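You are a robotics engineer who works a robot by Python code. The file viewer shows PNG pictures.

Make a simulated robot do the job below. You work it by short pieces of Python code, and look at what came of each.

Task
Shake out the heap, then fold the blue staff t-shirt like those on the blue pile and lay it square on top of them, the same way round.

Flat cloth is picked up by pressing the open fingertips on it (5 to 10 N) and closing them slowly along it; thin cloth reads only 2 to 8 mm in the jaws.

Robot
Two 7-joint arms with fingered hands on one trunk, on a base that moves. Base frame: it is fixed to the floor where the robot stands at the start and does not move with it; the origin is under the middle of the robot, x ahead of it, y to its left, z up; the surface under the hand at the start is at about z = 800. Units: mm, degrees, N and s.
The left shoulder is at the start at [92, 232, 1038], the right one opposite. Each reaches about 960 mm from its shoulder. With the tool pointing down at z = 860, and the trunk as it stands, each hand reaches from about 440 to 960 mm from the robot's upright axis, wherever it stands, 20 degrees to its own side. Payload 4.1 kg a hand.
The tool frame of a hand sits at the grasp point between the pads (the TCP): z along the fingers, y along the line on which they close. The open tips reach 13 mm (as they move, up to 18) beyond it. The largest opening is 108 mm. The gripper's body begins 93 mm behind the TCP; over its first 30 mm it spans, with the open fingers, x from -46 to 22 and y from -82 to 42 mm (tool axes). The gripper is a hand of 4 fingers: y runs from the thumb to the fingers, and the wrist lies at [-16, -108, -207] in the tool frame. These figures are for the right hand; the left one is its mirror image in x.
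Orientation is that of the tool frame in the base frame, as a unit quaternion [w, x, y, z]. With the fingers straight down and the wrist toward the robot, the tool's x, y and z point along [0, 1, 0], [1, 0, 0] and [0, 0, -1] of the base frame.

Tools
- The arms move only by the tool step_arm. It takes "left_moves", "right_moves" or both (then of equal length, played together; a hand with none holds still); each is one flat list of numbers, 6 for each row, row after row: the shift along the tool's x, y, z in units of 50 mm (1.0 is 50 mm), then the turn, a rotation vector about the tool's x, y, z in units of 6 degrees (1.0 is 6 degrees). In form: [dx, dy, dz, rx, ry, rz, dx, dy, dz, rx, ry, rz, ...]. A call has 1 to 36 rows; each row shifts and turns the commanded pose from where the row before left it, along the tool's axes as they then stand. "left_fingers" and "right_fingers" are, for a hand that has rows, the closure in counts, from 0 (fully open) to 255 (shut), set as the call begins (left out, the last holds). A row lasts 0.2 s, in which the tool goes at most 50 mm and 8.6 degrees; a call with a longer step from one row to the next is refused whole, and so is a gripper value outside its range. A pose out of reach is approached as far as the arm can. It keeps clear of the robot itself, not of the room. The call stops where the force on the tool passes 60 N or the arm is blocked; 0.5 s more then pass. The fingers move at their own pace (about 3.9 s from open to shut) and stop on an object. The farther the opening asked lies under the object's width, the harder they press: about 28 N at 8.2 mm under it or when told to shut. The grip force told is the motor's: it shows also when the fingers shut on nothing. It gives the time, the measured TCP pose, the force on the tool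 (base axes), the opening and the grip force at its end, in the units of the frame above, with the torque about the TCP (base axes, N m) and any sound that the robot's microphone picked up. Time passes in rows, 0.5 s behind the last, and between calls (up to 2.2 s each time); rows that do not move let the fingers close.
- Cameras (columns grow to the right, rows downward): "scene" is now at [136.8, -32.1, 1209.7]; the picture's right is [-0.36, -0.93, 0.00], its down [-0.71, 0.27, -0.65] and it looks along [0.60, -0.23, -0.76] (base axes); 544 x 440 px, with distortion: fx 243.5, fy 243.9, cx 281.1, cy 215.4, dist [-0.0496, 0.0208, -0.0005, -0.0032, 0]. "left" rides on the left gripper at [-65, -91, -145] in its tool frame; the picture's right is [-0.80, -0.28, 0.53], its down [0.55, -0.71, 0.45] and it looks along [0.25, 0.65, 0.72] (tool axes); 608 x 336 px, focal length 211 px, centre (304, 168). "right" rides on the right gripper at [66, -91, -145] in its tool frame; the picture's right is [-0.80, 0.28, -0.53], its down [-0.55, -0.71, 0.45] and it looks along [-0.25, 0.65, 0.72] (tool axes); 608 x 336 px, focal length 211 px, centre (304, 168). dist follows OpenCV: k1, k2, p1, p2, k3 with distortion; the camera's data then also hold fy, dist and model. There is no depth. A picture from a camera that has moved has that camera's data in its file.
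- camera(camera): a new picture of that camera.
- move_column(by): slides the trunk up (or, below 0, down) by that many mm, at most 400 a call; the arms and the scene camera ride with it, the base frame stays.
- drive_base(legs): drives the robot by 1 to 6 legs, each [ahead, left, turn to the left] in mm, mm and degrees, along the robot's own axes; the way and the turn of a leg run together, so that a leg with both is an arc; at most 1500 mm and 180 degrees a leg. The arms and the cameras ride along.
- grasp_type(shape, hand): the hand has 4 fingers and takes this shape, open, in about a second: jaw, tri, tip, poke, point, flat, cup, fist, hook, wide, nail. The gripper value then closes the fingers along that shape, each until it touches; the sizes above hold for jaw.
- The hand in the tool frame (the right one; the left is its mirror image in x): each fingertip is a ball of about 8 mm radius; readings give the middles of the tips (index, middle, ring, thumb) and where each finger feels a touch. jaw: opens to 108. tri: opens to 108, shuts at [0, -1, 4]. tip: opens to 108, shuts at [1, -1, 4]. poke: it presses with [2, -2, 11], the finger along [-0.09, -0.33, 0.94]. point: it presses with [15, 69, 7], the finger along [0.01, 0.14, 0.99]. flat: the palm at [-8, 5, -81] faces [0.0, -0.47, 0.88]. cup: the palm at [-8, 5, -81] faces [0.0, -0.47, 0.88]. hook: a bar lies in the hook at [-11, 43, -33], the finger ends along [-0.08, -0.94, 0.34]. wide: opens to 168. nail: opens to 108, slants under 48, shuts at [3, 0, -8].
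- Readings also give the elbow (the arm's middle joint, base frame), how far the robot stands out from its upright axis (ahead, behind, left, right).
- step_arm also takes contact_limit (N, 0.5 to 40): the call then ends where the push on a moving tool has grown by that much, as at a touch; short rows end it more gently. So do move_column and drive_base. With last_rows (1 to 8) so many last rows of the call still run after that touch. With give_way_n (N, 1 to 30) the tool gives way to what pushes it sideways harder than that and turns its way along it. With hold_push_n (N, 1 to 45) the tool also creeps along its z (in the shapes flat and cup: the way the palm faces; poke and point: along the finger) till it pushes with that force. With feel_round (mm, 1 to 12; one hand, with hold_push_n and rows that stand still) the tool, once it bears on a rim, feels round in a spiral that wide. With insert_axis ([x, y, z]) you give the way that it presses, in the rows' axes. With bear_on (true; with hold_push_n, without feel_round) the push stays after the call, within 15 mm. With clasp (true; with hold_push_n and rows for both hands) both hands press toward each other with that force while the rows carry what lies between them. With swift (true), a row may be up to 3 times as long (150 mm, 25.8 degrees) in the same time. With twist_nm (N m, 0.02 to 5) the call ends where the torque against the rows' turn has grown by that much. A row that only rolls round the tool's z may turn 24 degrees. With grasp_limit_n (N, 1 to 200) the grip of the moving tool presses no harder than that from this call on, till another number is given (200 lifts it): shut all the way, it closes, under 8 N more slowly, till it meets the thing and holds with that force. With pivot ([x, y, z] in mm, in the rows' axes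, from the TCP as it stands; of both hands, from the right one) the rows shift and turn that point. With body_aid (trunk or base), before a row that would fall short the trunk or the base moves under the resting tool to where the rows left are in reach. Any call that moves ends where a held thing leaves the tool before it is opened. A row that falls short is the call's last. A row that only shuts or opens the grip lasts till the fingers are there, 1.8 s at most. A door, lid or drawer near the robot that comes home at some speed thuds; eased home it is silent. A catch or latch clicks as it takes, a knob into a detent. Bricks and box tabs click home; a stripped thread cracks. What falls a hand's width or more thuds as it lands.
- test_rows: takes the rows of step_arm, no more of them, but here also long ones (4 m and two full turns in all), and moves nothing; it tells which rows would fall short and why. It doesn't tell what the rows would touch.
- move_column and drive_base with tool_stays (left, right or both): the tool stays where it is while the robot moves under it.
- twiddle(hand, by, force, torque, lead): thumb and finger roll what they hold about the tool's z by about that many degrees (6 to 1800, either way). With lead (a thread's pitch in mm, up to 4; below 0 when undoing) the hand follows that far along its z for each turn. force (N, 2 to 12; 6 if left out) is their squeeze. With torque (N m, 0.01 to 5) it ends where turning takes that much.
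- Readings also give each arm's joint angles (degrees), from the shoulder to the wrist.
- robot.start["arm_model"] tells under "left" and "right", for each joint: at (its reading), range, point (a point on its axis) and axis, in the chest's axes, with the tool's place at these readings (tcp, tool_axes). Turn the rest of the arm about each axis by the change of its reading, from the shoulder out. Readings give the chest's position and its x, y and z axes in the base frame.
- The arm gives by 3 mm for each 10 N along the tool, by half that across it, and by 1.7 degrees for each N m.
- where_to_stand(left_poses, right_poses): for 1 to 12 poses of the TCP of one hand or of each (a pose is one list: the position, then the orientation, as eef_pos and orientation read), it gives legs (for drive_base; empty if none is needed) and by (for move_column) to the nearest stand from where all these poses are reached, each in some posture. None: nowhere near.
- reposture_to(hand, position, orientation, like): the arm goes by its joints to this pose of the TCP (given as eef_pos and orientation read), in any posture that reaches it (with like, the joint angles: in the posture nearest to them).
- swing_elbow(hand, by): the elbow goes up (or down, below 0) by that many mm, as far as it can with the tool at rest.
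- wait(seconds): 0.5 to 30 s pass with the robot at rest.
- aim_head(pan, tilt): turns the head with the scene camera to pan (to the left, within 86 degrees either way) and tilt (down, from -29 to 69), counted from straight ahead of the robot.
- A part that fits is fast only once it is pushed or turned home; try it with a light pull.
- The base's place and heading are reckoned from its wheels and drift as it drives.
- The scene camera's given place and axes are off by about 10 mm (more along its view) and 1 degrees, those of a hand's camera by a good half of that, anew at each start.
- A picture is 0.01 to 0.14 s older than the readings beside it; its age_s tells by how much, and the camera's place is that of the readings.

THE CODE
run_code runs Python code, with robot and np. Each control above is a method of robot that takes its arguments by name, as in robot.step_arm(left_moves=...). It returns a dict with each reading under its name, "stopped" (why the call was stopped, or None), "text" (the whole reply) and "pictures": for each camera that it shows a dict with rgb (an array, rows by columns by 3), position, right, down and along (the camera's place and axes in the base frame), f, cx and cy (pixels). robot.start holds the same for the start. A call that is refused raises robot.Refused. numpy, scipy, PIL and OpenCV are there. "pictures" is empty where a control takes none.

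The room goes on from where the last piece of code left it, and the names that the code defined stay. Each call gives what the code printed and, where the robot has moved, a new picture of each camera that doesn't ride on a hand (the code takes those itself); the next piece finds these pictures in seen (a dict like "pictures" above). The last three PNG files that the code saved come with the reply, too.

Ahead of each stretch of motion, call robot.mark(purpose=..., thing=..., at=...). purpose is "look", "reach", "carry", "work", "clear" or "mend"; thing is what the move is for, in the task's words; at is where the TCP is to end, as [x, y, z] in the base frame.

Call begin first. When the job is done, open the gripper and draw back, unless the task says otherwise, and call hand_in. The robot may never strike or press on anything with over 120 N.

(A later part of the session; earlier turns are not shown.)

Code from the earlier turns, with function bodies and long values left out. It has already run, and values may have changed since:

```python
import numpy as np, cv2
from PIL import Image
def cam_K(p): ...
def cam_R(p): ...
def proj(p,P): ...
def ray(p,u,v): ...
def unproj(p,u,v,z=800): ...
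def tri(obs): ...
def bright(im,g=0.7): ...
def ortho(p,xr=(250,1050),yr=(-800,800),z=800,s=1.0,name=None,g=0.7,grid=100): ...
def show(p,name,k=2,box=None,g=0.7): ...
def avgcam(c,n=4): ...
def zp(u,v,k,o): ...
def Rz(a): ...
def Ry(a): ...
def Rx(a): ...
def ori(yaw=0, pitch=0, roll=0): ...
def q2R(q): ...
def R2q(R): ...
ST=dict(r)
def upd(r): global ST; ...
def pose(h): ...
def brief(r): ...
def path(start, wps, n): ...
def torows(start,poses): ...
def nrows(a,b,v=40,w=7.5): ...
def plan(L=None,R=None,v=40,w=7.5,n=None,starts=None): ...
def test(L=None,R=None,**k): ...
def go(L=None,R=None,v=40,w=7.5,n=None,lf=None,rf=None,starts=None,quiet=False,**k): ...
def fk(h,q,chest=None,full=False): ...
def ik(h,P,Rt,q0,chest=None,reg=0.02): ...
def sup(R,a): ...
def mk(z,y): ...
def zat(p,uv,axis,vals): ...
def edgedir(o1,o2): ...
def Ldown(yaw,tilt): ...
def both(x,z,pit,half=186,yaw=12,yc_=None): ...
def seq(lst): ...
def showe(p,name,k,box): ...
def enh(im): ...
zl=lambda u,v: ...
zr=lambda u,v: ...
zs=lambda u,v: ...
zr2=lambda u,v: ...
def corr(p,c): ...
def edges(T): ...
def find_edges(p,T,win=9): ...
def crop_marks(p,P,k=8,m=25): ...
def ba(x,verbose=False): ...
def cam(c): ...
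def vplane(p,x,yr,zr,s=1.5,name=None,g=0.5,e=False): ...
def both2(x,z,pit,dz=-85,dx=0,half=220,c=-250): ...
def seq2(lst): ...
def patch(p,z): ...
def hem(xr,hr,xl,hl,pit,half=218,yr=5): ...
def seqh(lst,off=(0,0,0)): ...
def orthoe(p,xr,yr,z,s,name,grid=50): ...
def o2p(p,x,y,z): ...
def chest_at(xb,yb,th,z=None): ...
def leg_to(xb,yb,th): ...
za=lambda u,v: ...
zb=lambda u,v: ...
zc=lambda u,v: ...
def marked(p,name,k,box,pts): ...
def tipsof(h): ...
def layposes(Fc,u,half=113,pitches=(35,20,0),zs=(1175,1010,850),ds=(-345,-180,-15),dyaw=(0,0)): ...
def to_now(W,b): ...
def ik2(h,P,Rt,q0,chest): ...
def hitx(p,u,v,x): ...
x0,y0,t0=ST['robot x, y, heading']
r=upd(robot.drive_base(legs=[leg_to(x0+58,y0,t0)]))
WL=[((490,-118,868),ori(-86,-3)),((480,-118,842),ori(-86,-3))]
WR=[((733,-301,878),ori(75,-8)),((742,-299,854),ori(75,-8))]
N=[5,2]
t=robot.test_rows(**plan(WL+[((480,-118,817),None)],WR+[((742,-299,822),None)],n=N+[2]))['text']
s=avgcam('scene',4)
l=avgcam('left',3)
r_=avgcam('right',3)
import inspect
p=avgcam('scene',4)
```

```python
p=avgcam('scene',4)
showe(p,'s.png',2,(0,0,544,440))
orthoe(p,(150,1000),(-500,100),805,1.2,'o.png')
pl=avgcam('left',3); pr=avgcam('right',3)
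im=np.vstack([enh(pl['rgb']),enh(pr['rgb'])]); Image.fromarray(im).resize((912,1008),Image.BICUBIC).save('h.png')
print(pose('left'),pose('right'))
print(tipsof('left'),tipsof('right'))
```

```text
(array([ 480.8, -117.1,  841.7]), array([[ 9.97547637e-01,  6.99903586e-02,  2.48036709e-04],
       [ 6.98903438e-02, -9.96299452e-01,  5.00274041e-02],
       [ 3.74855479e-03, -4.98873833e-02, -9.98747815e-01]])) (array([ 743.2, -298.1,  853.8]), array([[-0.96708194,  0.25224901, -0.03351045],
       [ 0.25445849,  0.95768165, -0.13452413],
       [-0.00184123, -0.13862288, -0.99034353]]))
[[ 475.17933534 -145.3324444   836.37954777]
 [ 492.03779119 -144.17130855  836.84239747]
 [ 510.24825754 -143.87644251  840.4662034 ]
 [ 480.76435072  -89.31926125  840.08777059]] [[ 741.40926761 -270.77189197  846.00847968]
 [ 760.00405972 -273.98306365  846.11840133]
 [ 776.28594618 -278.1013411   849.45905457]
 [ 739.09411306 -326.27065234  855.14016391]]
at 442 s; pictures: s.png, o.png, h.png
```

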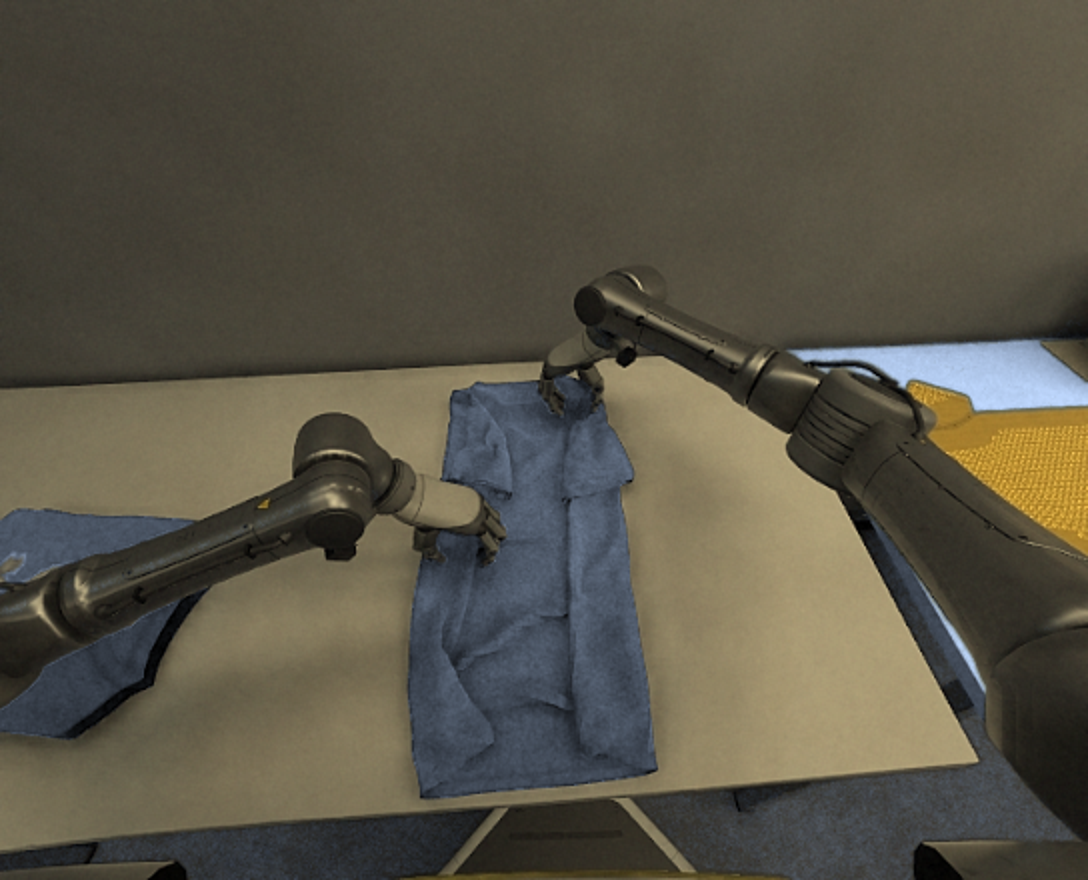

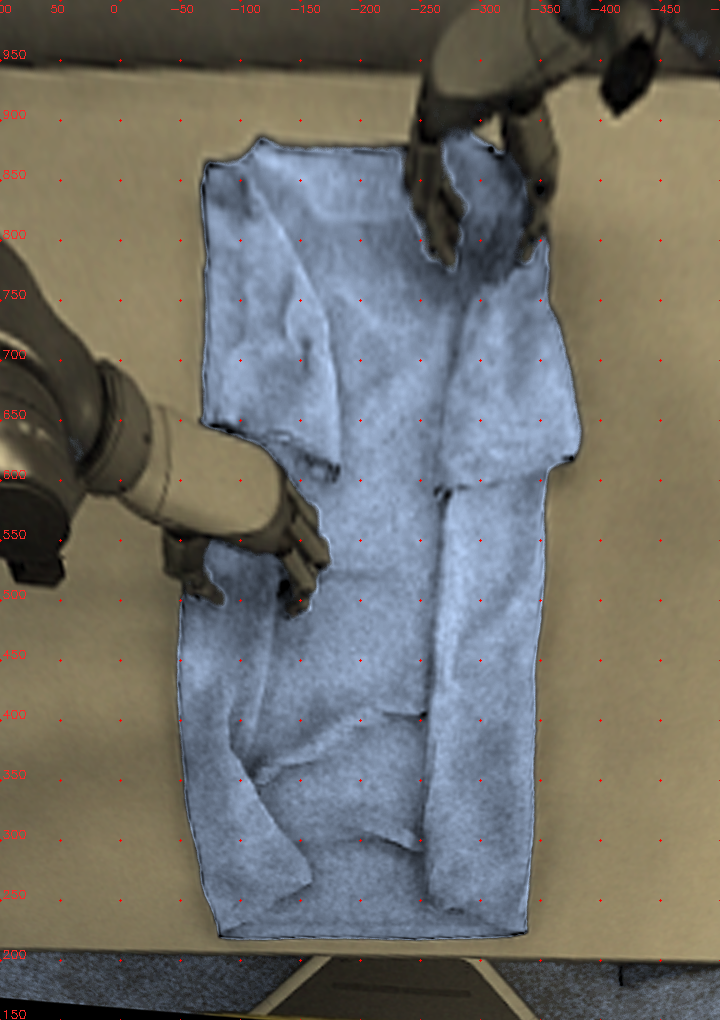

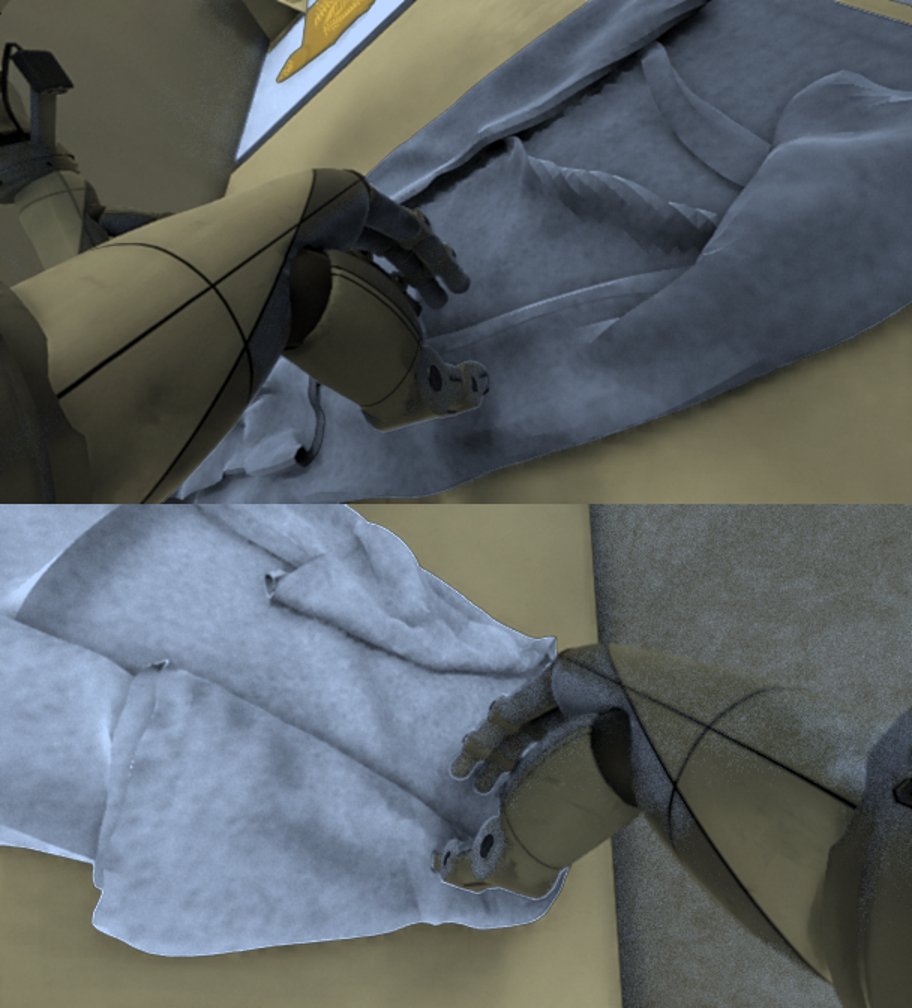

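```python
robot.mark(purpose='mend',thing='blue staff t-shirt side flaps',at=[742,-299,822])
r=go(L=[([480,-118,822],ori(-86,-3)),([480,-118,817],None)],R=[([742,-299,828],ori(75,-8)),([742,-299,822],None)],n=[2,2])
print(tipsof('left').round(1),tipsof('right').round(1))
for k in ST:
    if 'touch' in k or 'finger' in k: print(k,ST[k])
pl=avgcam('left',3); pr=avgcam('right',3)
showe(pl,'l.png',3,(150,120,450,336)); showe(pr,'r.png',3,(150,120,450,336))
```

```text
t 443.4 stopped None
left [479.6, -118.1, 817.0] z [-0.01  0.05 -1.  ] y [ 0.07 -1.   -0.05] F [-0.4, 2.6, 3.0] w 41.8 g 0.1 J [28.2, 50.7, -50.3, 127.0, 62.7, -63.9, -15.8] elb [297.0, 266.0, 1022.0]
right [742.2, -299.0, 821.5] z [-0.04 -0.14 -0.99] y [ 0.26  0.95 -0.14] F [1.9, 0.0, 1.2] w 40.8 g 0.1 J [62.2, 20.5, -55.5, 60.3, 78.4, -64.6, -37.3] elb [427.0, -530.0, 1088.0]
   left joints allow a turn about the tool's z of: [240.0, -140.0]
   right joints allow a turn about the tool's z of: [150.0, -20.0]
   trunk travel left (down, up): [-740.0, 200.0]
   robot x, y, heading: [9.7, -221.3, -4.0]
   chest position: [14.5, -220.6, 1233.4]
[[ 473.9 -146.3  811.7]
 [ 490.8 -145.2  812. ]
 [ 509.  -144.9  815.4]
 [ 479.5  -90.3  815.4]] [[ 740.7 -271.7  813.7]
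 [ 759.2 -275.1  813.7]
 [ 775.5 -279.3  817. ]
 [ 737.8 -327.1  822.9]]
left_finger_force 0.1
left_fingertips [[-7.6, 28.0, 3.9], [9.3, 28.0, 3.5], [27.5, 28.8, -0.1], [1.9, -27.6, 3.0]]
right_finger_force 0.1
right_fingertips [[8.7, 26.8, 4.1], [-10.1, 28.4, 3.8], [-26.9, 28.1, 0.5], [-3.2, -28.2, 2.6]]
right_touch [[13.3, 31.3, 12.8], None, None, None]
left_touch [None, [13.3, 55.9, -38.7], [26.9, 52.8, -40.2], None]
at 443 s; pictures: scene, l.png, r.png
```

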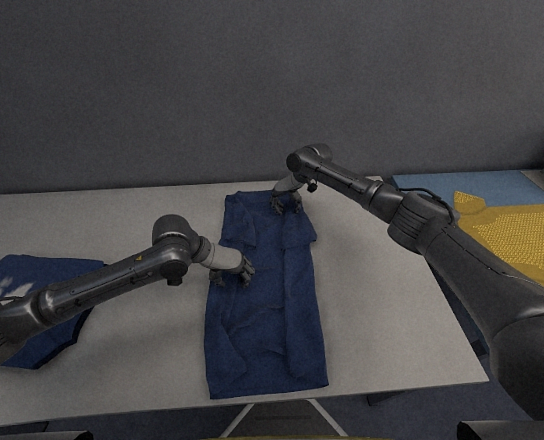

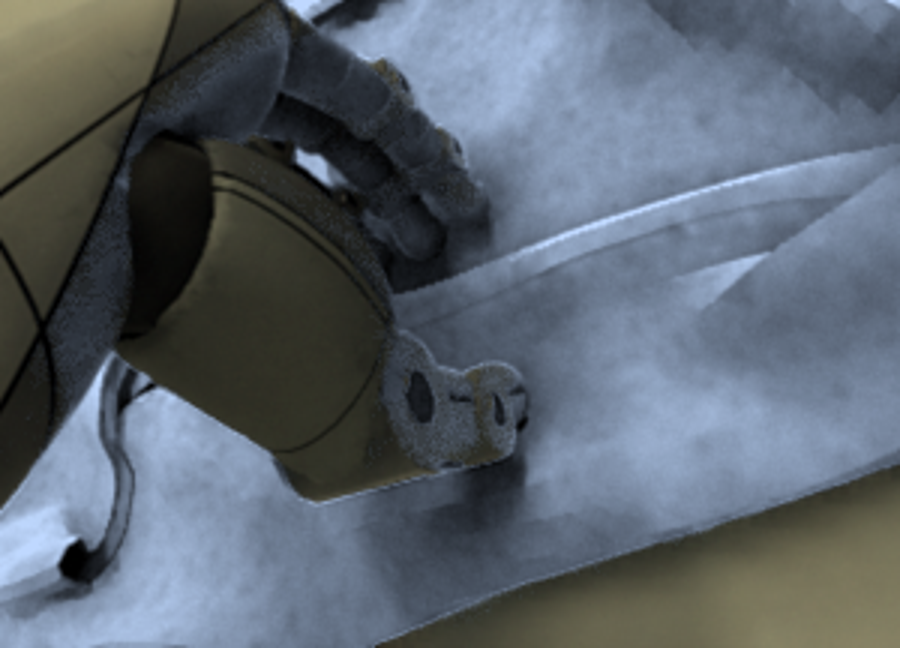

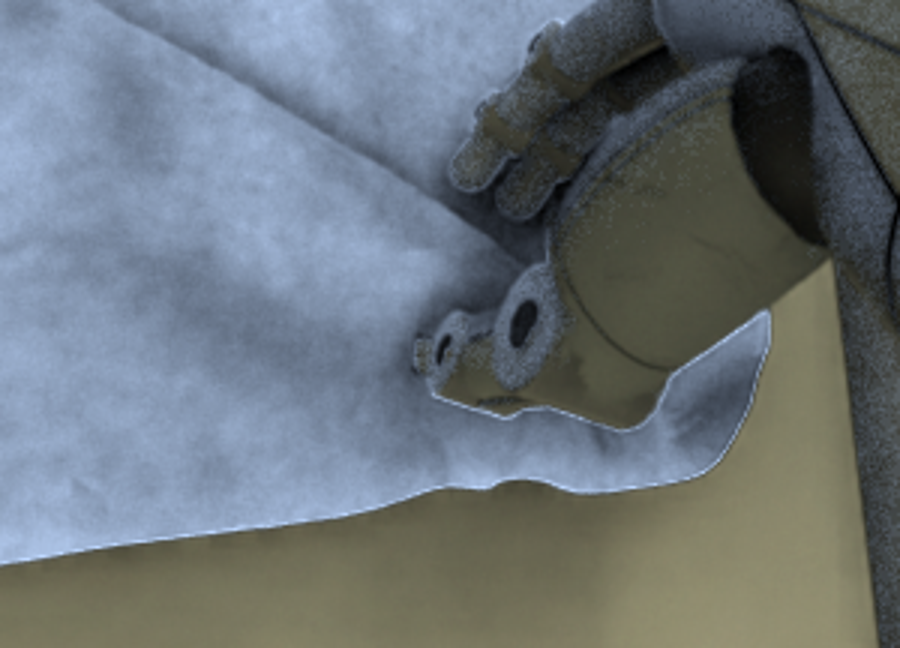

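```python
r=go(L=[([480,-118,815.5],ori(-86,0))],R=[([742,-299,821],ori(75,-6))],n=[11],lf=255,rf=255,grasp_limit_n=16)
print(tipsof('left').round(1),tipsof('right').round(1))
for k in ST:
    if 'touch' in k or 'finger' in k: print(k,ST[k])
pl=avgcam('left',3); pr=avgcam('right',3)
showe(pl,'l.png',3,(150,120,450,336)); showe(pr,'r.png',3,(150,120,450,336))
```

```text
t 446.1 stopped None
left [479.4, -118.0, 817.2] z [ 0.  0. -1.] y [ 0.07 -1.   -0.  ] F [0.2, 2.9, 3.4] w 0.0 g 16.0 J [26.6, 51.5, -49.2, 127.1, 63.8, -61.0, -18.0] elb [288.0, 272.0, 1021.0]
right [741.6, -299.7, 821.6] z [-0.03 -0.1  -0.99] y [ 0.25  0.96 -0.11] F [-0.4, 1.3, 1.6] w 0.0 g 16.3 J [61.4, 21.0, -54.5, 60.9, 79.3, -63.9, -38.9] elb [424.0, -535.0, 1084.0]
   left joints allow a turn about the tool's z of: [240.0, -140.0]
   right joints allow a turn about the tool's z of: [150.0, -20.0]
   trunk travel left (down, up): [-740.0, 200.0]
   robot x, y, heading: [9.7, -221.3, -4.0]
   chest position: [14.0, -220.8, 1233.4]
[[ 471.3 -121.9  812. ]
 [ 488.8 -120.   811.2]
 [ 506.4 -116.7  816.6]
 [ 478.7 -106.4  813.1]] [[ 740.1 -294.5  816.7]
 [ 752.2 -301.   816.2]
 [ 768.1 -306.5  820.2]
 [ 738.7 -308.7  818.7]]
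left_finger_force 16.0
left_fingertips [[-8.4, 3.4, 5.2], [9.2, 2.7, 6.0], [27.0, 0.5, 0.7], [0.1, -11.6, 4.1]]
right_finger_force 16.3
right_fingertips [[2.8, 5.1, 4.4], [-10.6, 2.0, 5.2], [-27.4, 0.4, 1.3], [0.5, -9.1, 3.9]]
right_touch [[13.3, 31.3, 12.8], None, None, None]
left_touch [None, [13.3, 55.9, -38.7], [26.9, 52.8, -40.2], None]
at 446 s; pictures: scene, l.png, r.png
```

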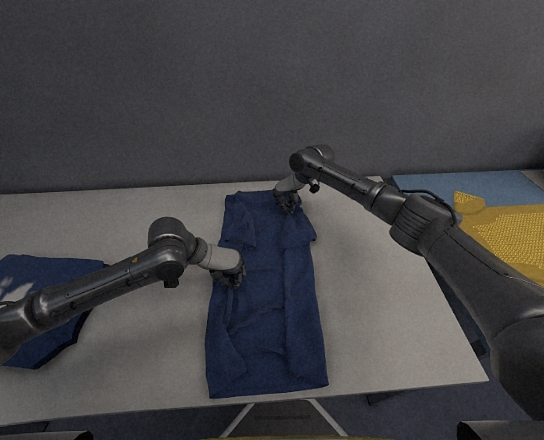

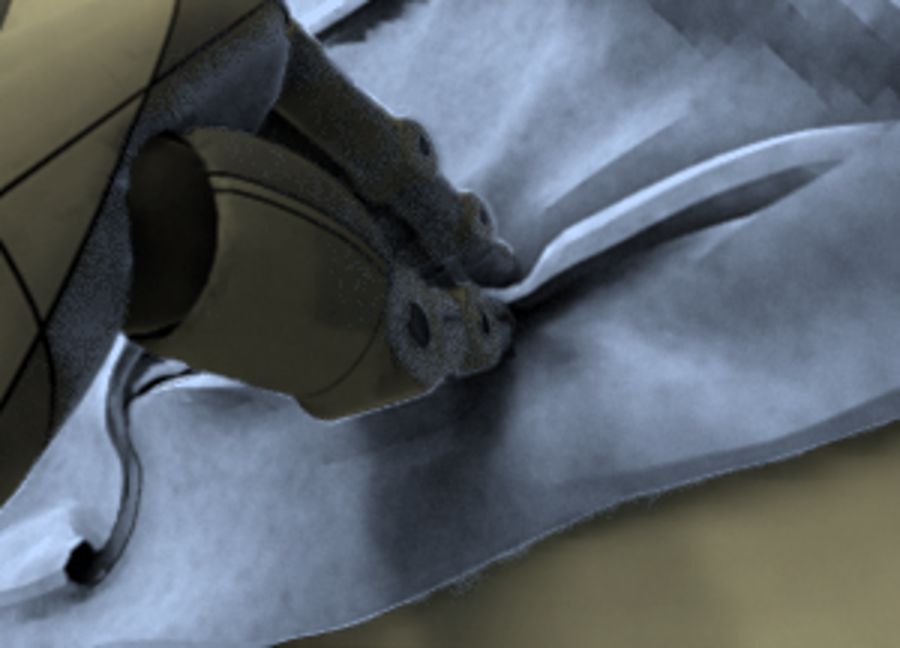

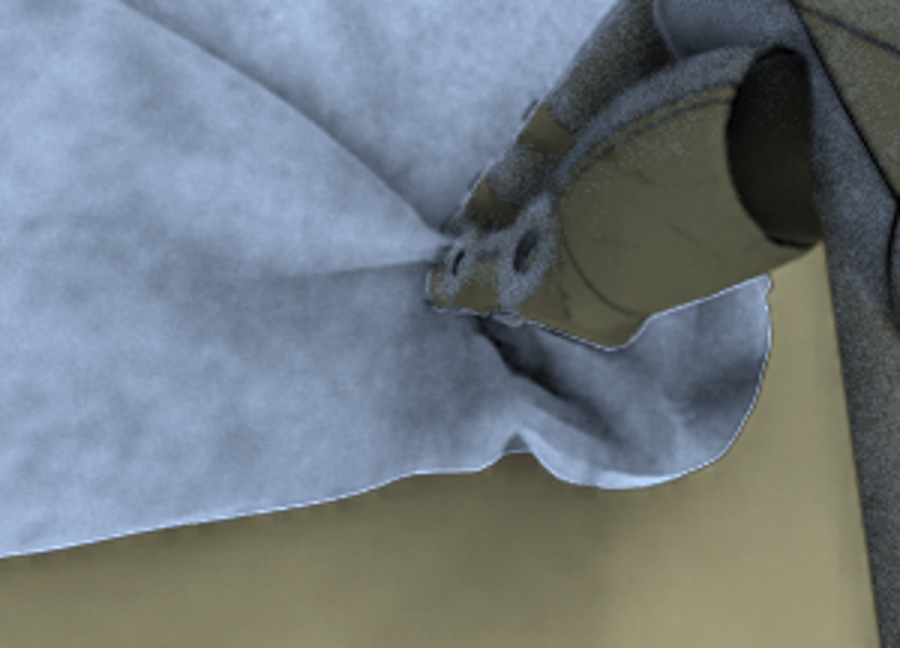

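```python
robot.mark(purpose='mend',thing='blue staff t-shirt side flaps',at=[742,-240,845])
r=go(L=[([480,-128,836],ori(-86,0)),([480,-160,838],None)],R=[([742,-288,848],ori(75,-4)),([742,-240,850],None)],n=[3,4])
p=avgcam('scene',4)
orthoe(p,(150,1000),(-500,100),805,1.2,'o.png')
pl=avgcam('left',3); pr=avgcam('right',3)
im=np.vstack([enh(pl['rgb']),enh(pr['rgb'])]); Image.fromarray(im).resize((912,1008),Image.BICUBIC).save('h.png')
```

```text
t 449.1 stopped None
left [480.1, -159.8, 836.7] z [ 0. -0. -1.] y [ 0.07 -1.    0.  ] F [-0.1, 2.2, 1.4] w 0.0 g 15.7 J [30.2, 46.8, -50.7, 127.9, 60.9, -64.2, -12.0] elb [312.0, 244.0, 1011.0]
right [741.4, -240.9, 850.2] z [-0.01 -0.06 -1.  ] y [ 0.26  0.96 -0.07] F [2.3, 2.2, -0.3] w 0.0 g 16.1 J [63.8, 18.1, -55.0, 62.6, 78.4, -62.5, -33.6] elb [432.0, -511.0, 1094.0]
   left joints allow a turn about the tool's z of: [250.0, -130.0]
   right joints allow a turn about the tool's z of: [140.0, -20.0]
   trunk travel left (down, up): [-740.0, 200.0]
   robot x, y, heading: [9.7, -221.3, -4.0]
   chest position: [14.5, -220.7, 1233.6]
at 449 s; pictures: scene, o.png, h.png
```

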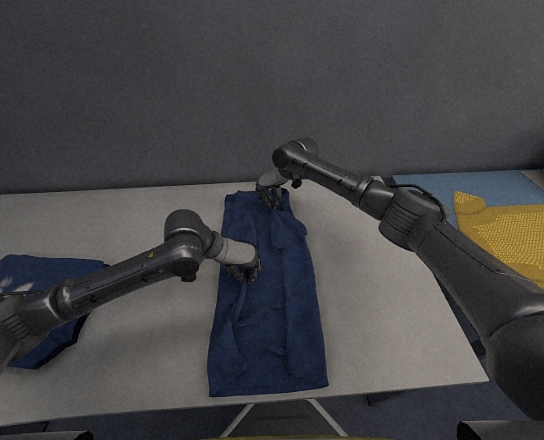

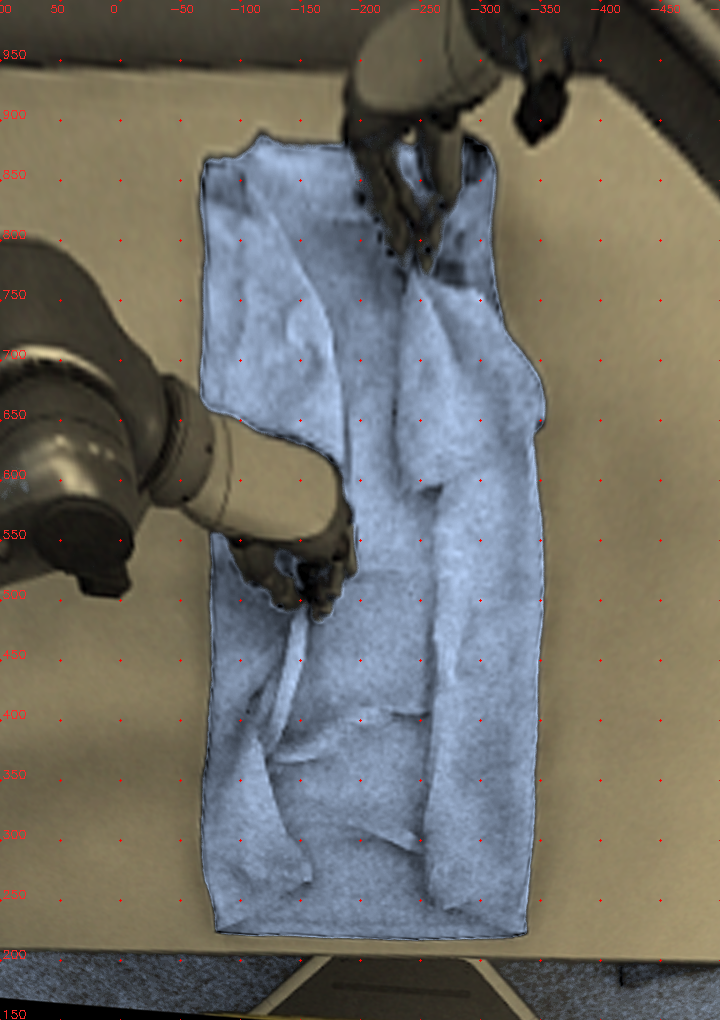

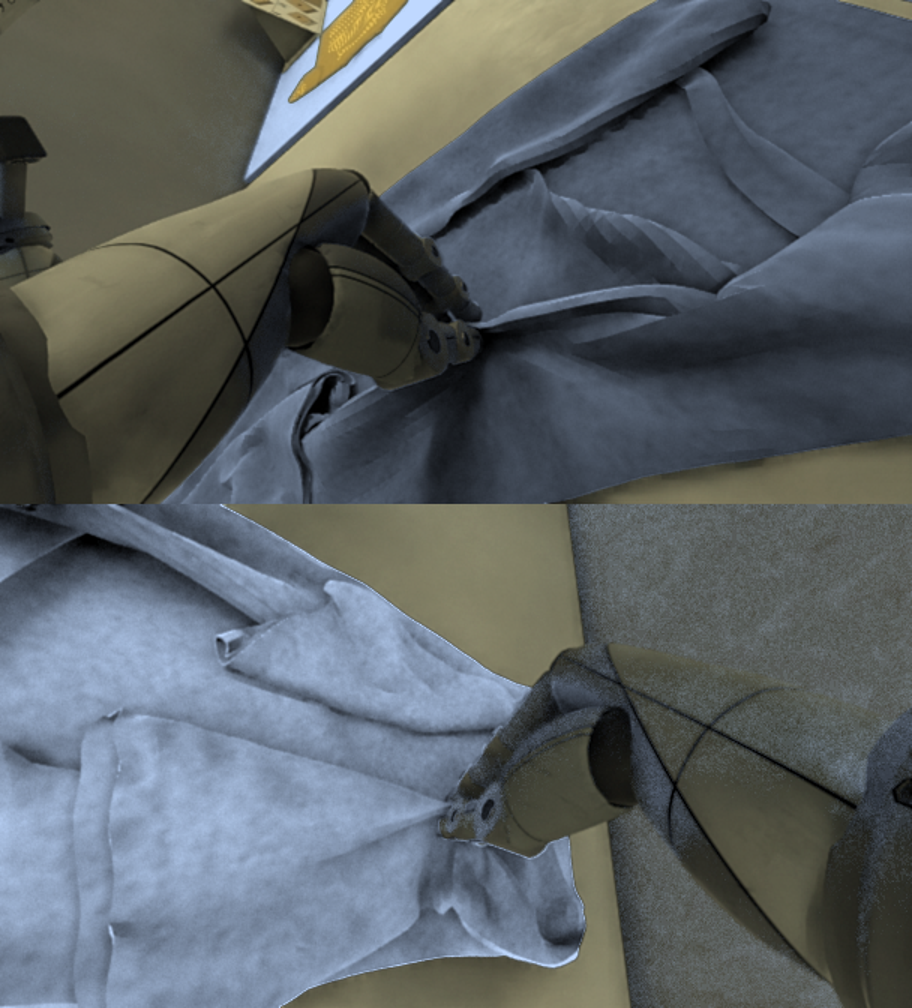

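```python
robot.mark(purpose='mend',thing='blue staff t-shirt side flaps',at=[738,-236,836])
r=go(L=[([480,-172,826],ori(-86,0))],R=[([738,-236,838],ori(55,-2))],n=[4])
p=avgcam('scene',4)
orthoe(p,(150,1000),(-500,100),805,1.2,'o.png')
pl=avgcam('left',3); pr=avgcam('right',3)
im=np.vstack([enh(pl['rgb']),enh(pr['rgb'])]); Image.fromarray(im).resize((912,1008),Image.BICUBIC).save('h.png')
```

```text
t 450.7 stopped None
left [480.1, -172.7, 826.1] z [-0. -0. -1.] y [ 0.07 -1.    0.  ] F [0.9, 3.2, 1.3] w 0.0 g 15.5 J [30.3, 44.6, -52.1, 126.3, 59.0, -64.1, -11.7] elb [314.0, 232.0, 1002.0]
right [738.2, -235.5, 838.5] z [-0.02 -0.03 -1.  ] y [ 0.58  0.82 -0.04] F [1.6, -0.1, -0.5] w 0.0 g 16.0 J [58.1, 19.8, -56.4, 72.6, 60.2, -56.6, -3.3] elb [413.0, -531.0, 1062.0]
   left joints allow a turn about the tool's z of: [250.0, -130.0]
   right joints allow a turn about the tool's z of: [120.0, -40.0]
   trunk travel left (down, up): [-740.0, 200.0]
   robot x, y, heading: [9.7, -221.3, -4.0]
   chest position: [14.4, -220.8, 1233.7]
at 451 s; pictures: scene, o.png, h.png
```

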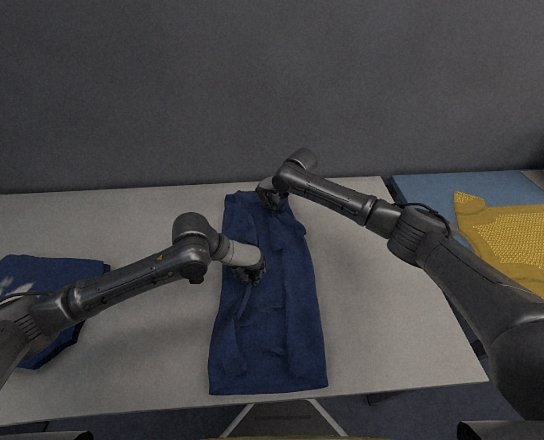

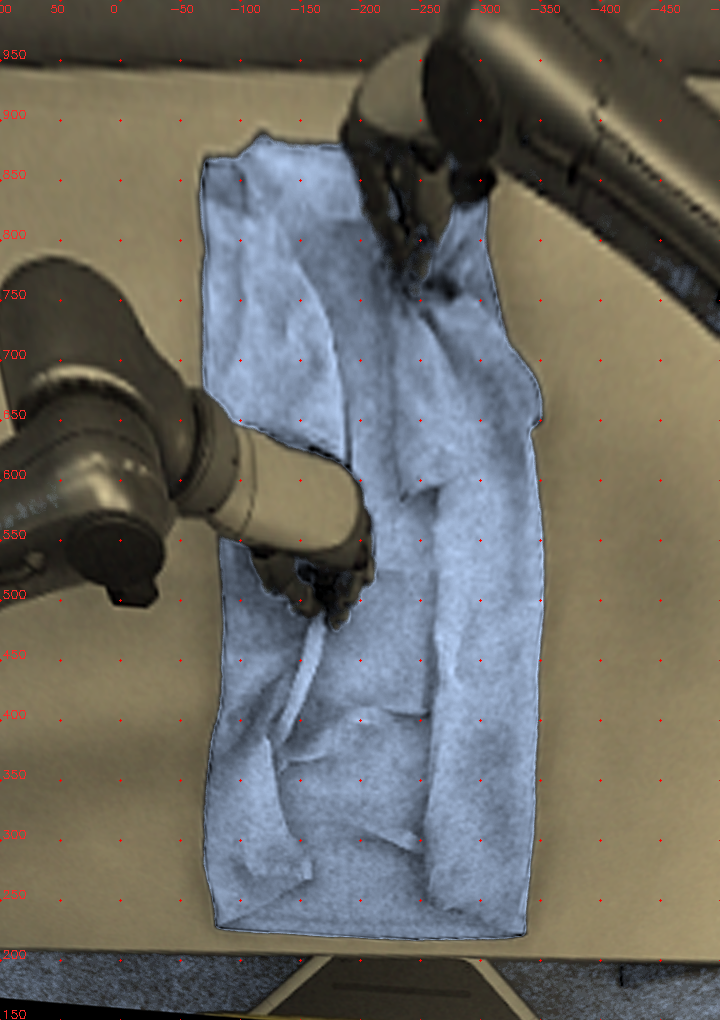

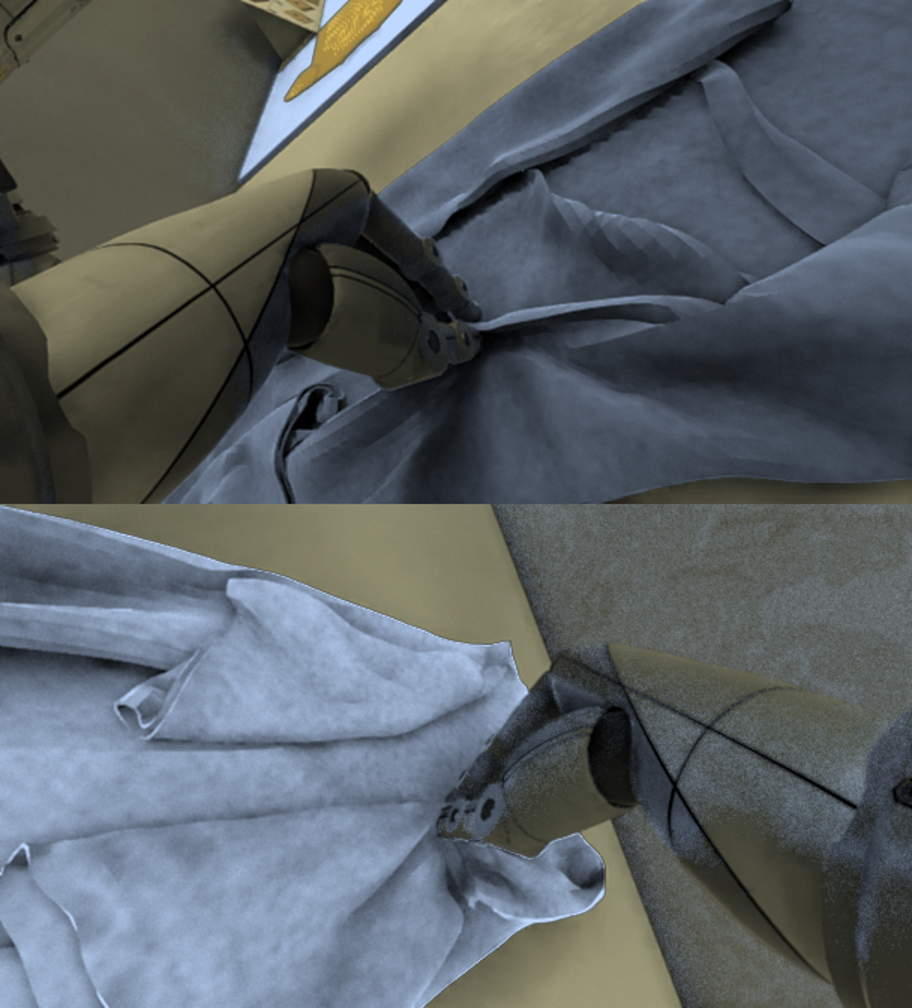

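```python
robot.mark(purpose='clear',thing='blue staff t-shirt side flaps',at=[575,-280,862])
pL=pose('left')[0]; pR=pose('right')[0]
L=[(pL,None),(pL+[0,0,40],None),([560,-110,905],ori(-60,0))]
R=[(pR,None),(pR+[0,0,40],None),([575,-280,862],ori(84,-4))]
print(robot.test_rows(**plan(L,R,n=[4,2,6]))['text'])
r=go(L,R,n=[4,2,6],lf=160,rf=160)
p=avgcam('scene',4)
orthoe(p,(150,1000),(-500,100),805,1.2,'o.png')
pl=avgcam('left',3); pr=avgcam('right',3)
im=np.vstack([enh(pl['rgb']),enh(pr['rgb'])]); Image.fromarray(im).resize((912,1008),Image.BICUBIC).save('h.png')
```

```text
every row is in reach
left fingertips at the last pose, as now bent (base frame): [[556.0, -118.0, 899.0], [570.0, -107.0, 899.0], [584.0, -96.0, 905.0], [555.0, -103.0, 900.0]]
right fingertips at the last pose, as now bent (base frame): [[574.0, -276.0, 856.0], [586.0, -280.0, 856.0], [603.0, -283.0, 860.0], [573.0, -289.0, 858.0]]
t 454.7 stopped None
left [560.5, -109.5, 904.4] z [-0. -0. -1.] y [ 0.5  -0.87 -0.  ] F [0.4, 1.1, -0.3] w 40.1 g 0.2 J [31.4, 49.8, -40.0, 127.2, 55.7, -69.0, 9.4] elb [317.0, 259.0, 1033.0]
right [574.9, -280.4, 861.7] z [-0.01 -0.07 -1.  ] y [ 0.1   0.99 -0.07] F [0.6, 0.2, -1.6] w 40.8 g 0.1 J [50.7, 36.8, -57.7, 107.3, 72.5, -65.5, -18.2] elb [366.0, -647.0, 1061.0]
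   left joints allow a turn about the tool's z of: [210.0, -80.0]
   right joints allow a turn about the tool's z of: [110.0, -170.0]
   trunk travel left (down, up): [-740.0, 200.0]
   robot x, y, heading: [9.7, -221.3, -4.0]
   chest position: [14.2, -220.8, 1233.3]
at 455 s; pictures: scene, o.png, h.png
```

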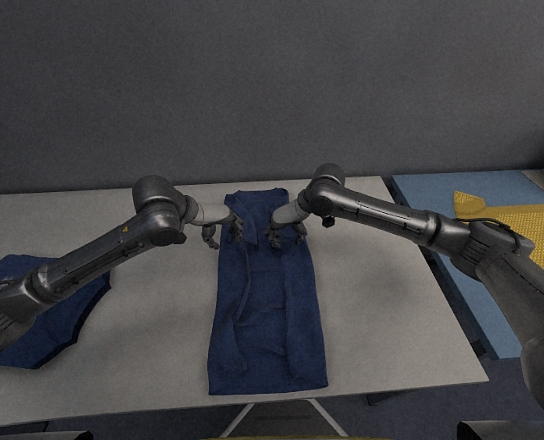

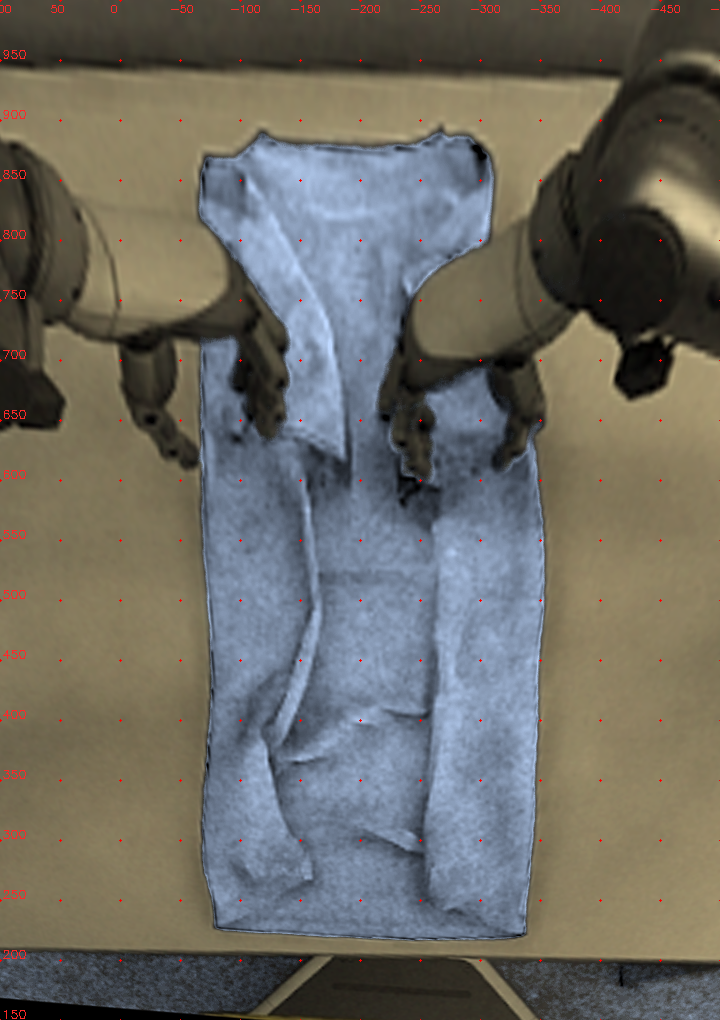

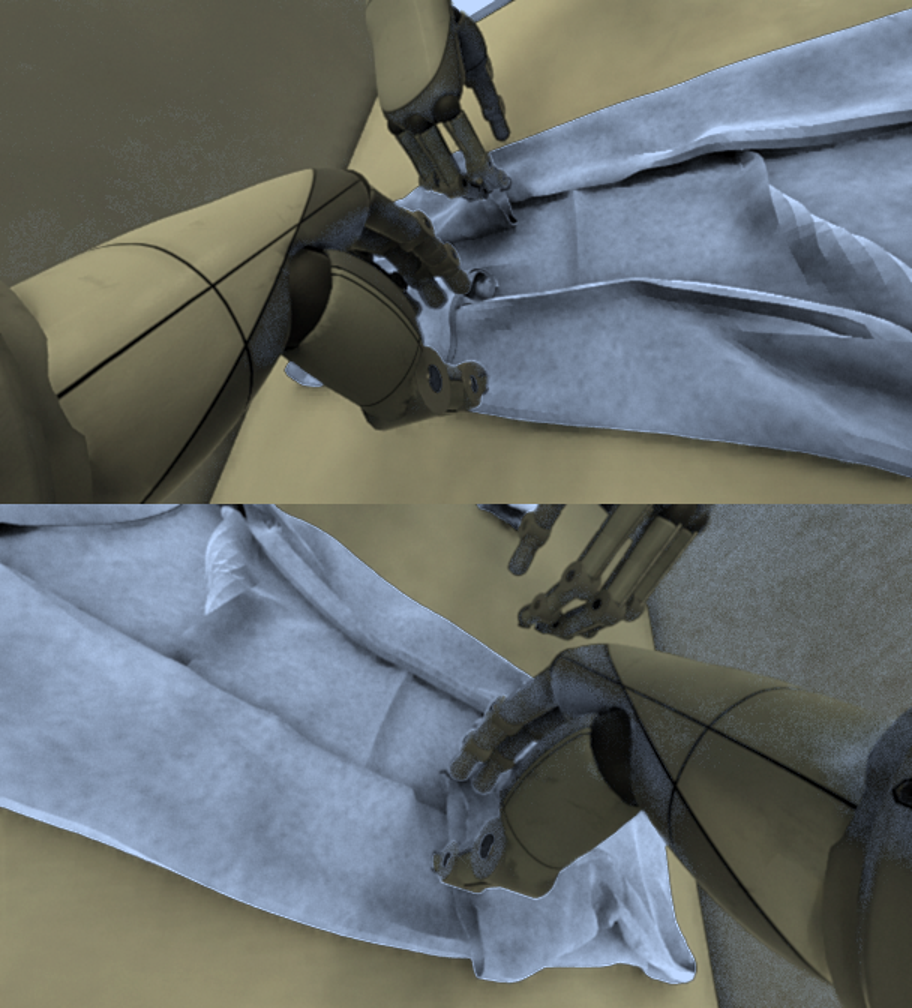

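```python
ims=[orthoe(q,(420,720),(-400,-180),812,1.8,None) for q in (p,pl,pr)]
Image.fromarray(np.hstack(ims)).save('o.png')
showe(pl,'l.png',4,(260,60,520,200))
```

```text
at 455 s; pictures: o.png, l.png
```

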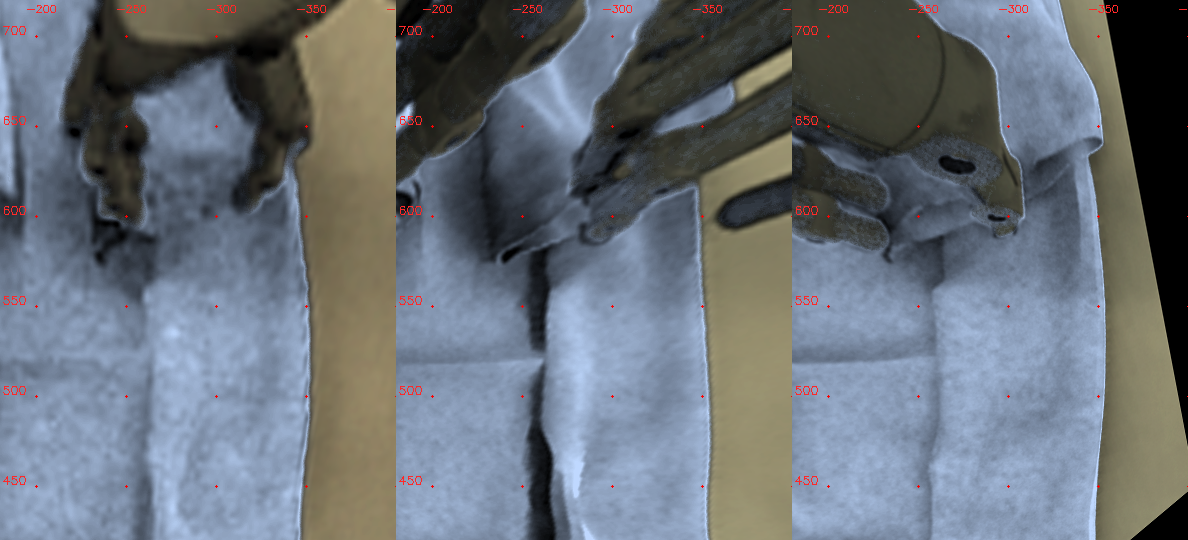

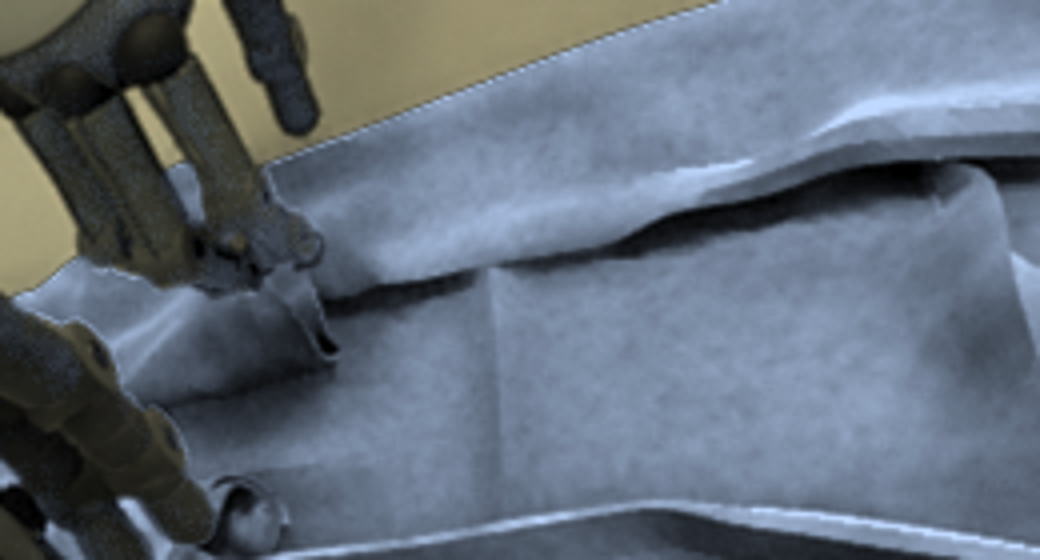

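```python
robot.mark(purpose='mend',thing='right side flap of the blue staff t-shirt',at=[547,-271,817])
r=go(R=[([547,-271,836],ori(86,-4)),([547,-271,818],None)],n=[2,3],quiet=True)
r=go(R=[([547,-271,816.5],ori(86,-1))],n=[11],rf=255,grasp_limit_n=16)
print(tipsof('right').round(1),ST['right_fingertips'])
pl=avgcam('left',3); pr=avgcam('right',3)
showe(pl,'l.png',4,(260,60,520,200)); showe(pr,'r.png',3,(150,120,450,336))
```

```text
t 458.6 stopped None
left [560.0, -109.8, 904.6] z [-0. -0. -1.] y [ 0.5  -0.87 -0.  ] F [0.3, 1.2, -0.3] w 40.1 g 0.0 J [31.4, 49.8, -40.1, 127.2, 55.7, -69.0, 9.4] elb [317.0, 259.0, 1033.0]
right [547.1, -271.7, 817.5] z [ 0.01 -0.02 -1.  ] y [ 0.07  1.   -0.02] F [0.1, 1.9, 1.6] w 0.0 g 15.7 J [45.5, 36.2, -59.8, 108.3, 68.9, -60.9, -21.0] elb [343.0, -649.0, 1031.0]
   right joints allow a turn about the tool's z of: [130.0, -130.0]
   trunk travel left (down, up): [-740.0, 200.0]
   robot x, y, heading: [9.7, -221.3, -4.0]
   chest position: [13.7, -221.0, 1233.3]
[[ 534.9 -272.7  814.1]
 [ 556.5 -270.8  811.5]
 [ 575.3 -273.5  817.1]
 [ 545.6 -281.   812.8]] [[12.1, -1.8, 3.4], [-9.3, 1.7, 6.0], [-28.3, 0.1, 0.6], [0.9, -9.3, 4.9]]
at 459 s; pictures: scene, l.png, r.png
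```

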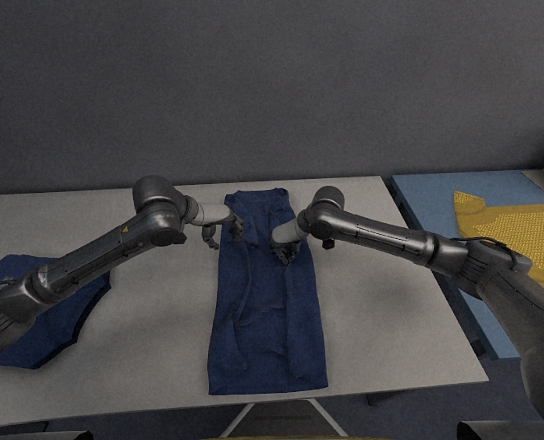

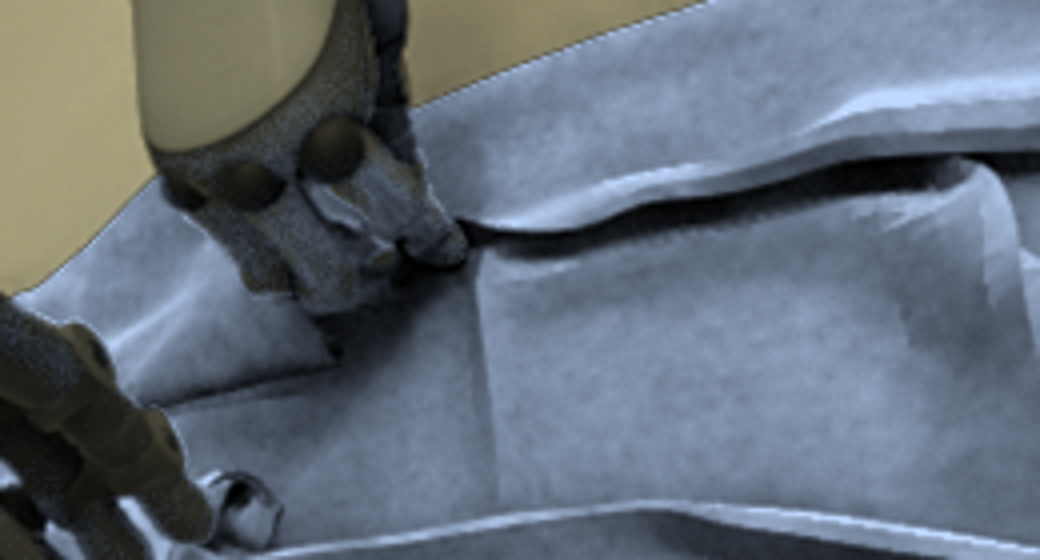

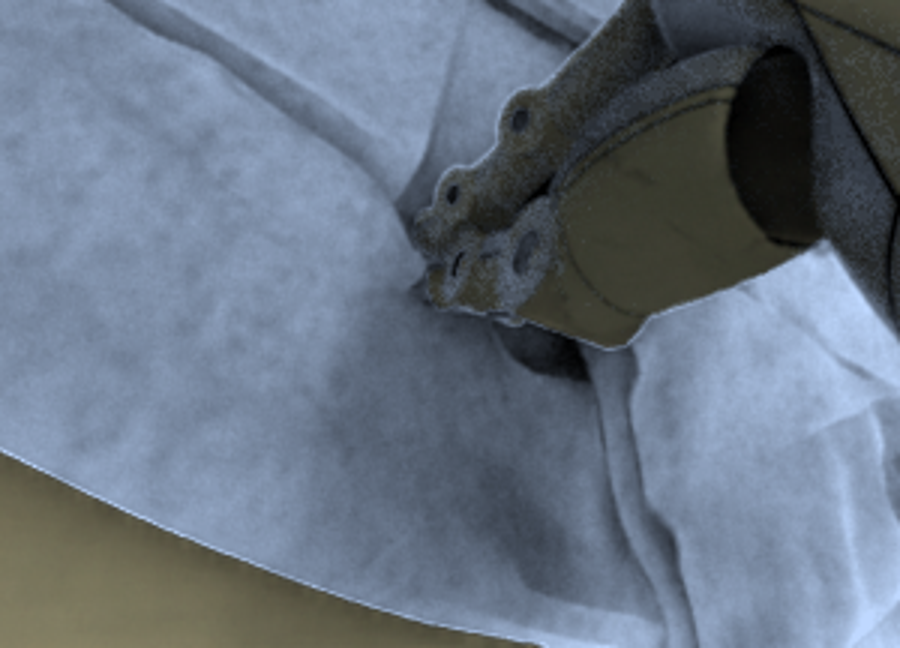

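```python
robot.mark(purpose='mend',thing='right side flap of the blue staff t-shirt',at=[547,-222,828])
r=go(R=[([547,-262,836],ori(86,0)),([547,-234,837],None),([547,-222,828],None)],n=[3,3,2])
p=avgcam('scene',4)
orthoe(p,(150,1000),(-500,100),805,1.2,'o.png')
pl=avgcam('left',3); pr=avgcam('right',3)
im=np.vstack([enh(pl['rgb']),enh(pr['rgb'])]); Image.fromarray(im).resize((912,1008),Image.BICUBIC).save('h.png')
```

```text
t 460.8 stopped None
left [560.0, -109.4, 904.8] z [-0. -0. -1.] y [ 0.5  -0.87 -0.  ] F [0.1, 1.2, -0.5] w 40.1 g 0.0 J [31.4, 49.8, -40.0, 127.3, 55.7, -69.0, 9.4] elb [317.0, 259.0, 1033.0]
right [546.9, -221.7, 827.2] z [-0.  0. -1.] y [0.07 1.   0.  ] F [0.6, -1.3, 0.9] w 0.0 g 15.9 J [47.4, 30.9, -60.7, 106.5, 66.8, -61.1, -17.3] elb [359.0, -616.0, 1025.0]
   right joints allow a turn about the tool's z of: [130.0, -120.0]
   trunk travel left (down, up): [-740.0, 200.0]
   robot x, y, heading: [9.7, -221.3, -4.0]
   chest position: [13.9, -220.7, 1233.3]
at 461 s; pictures: scene, o.png, h.png
```

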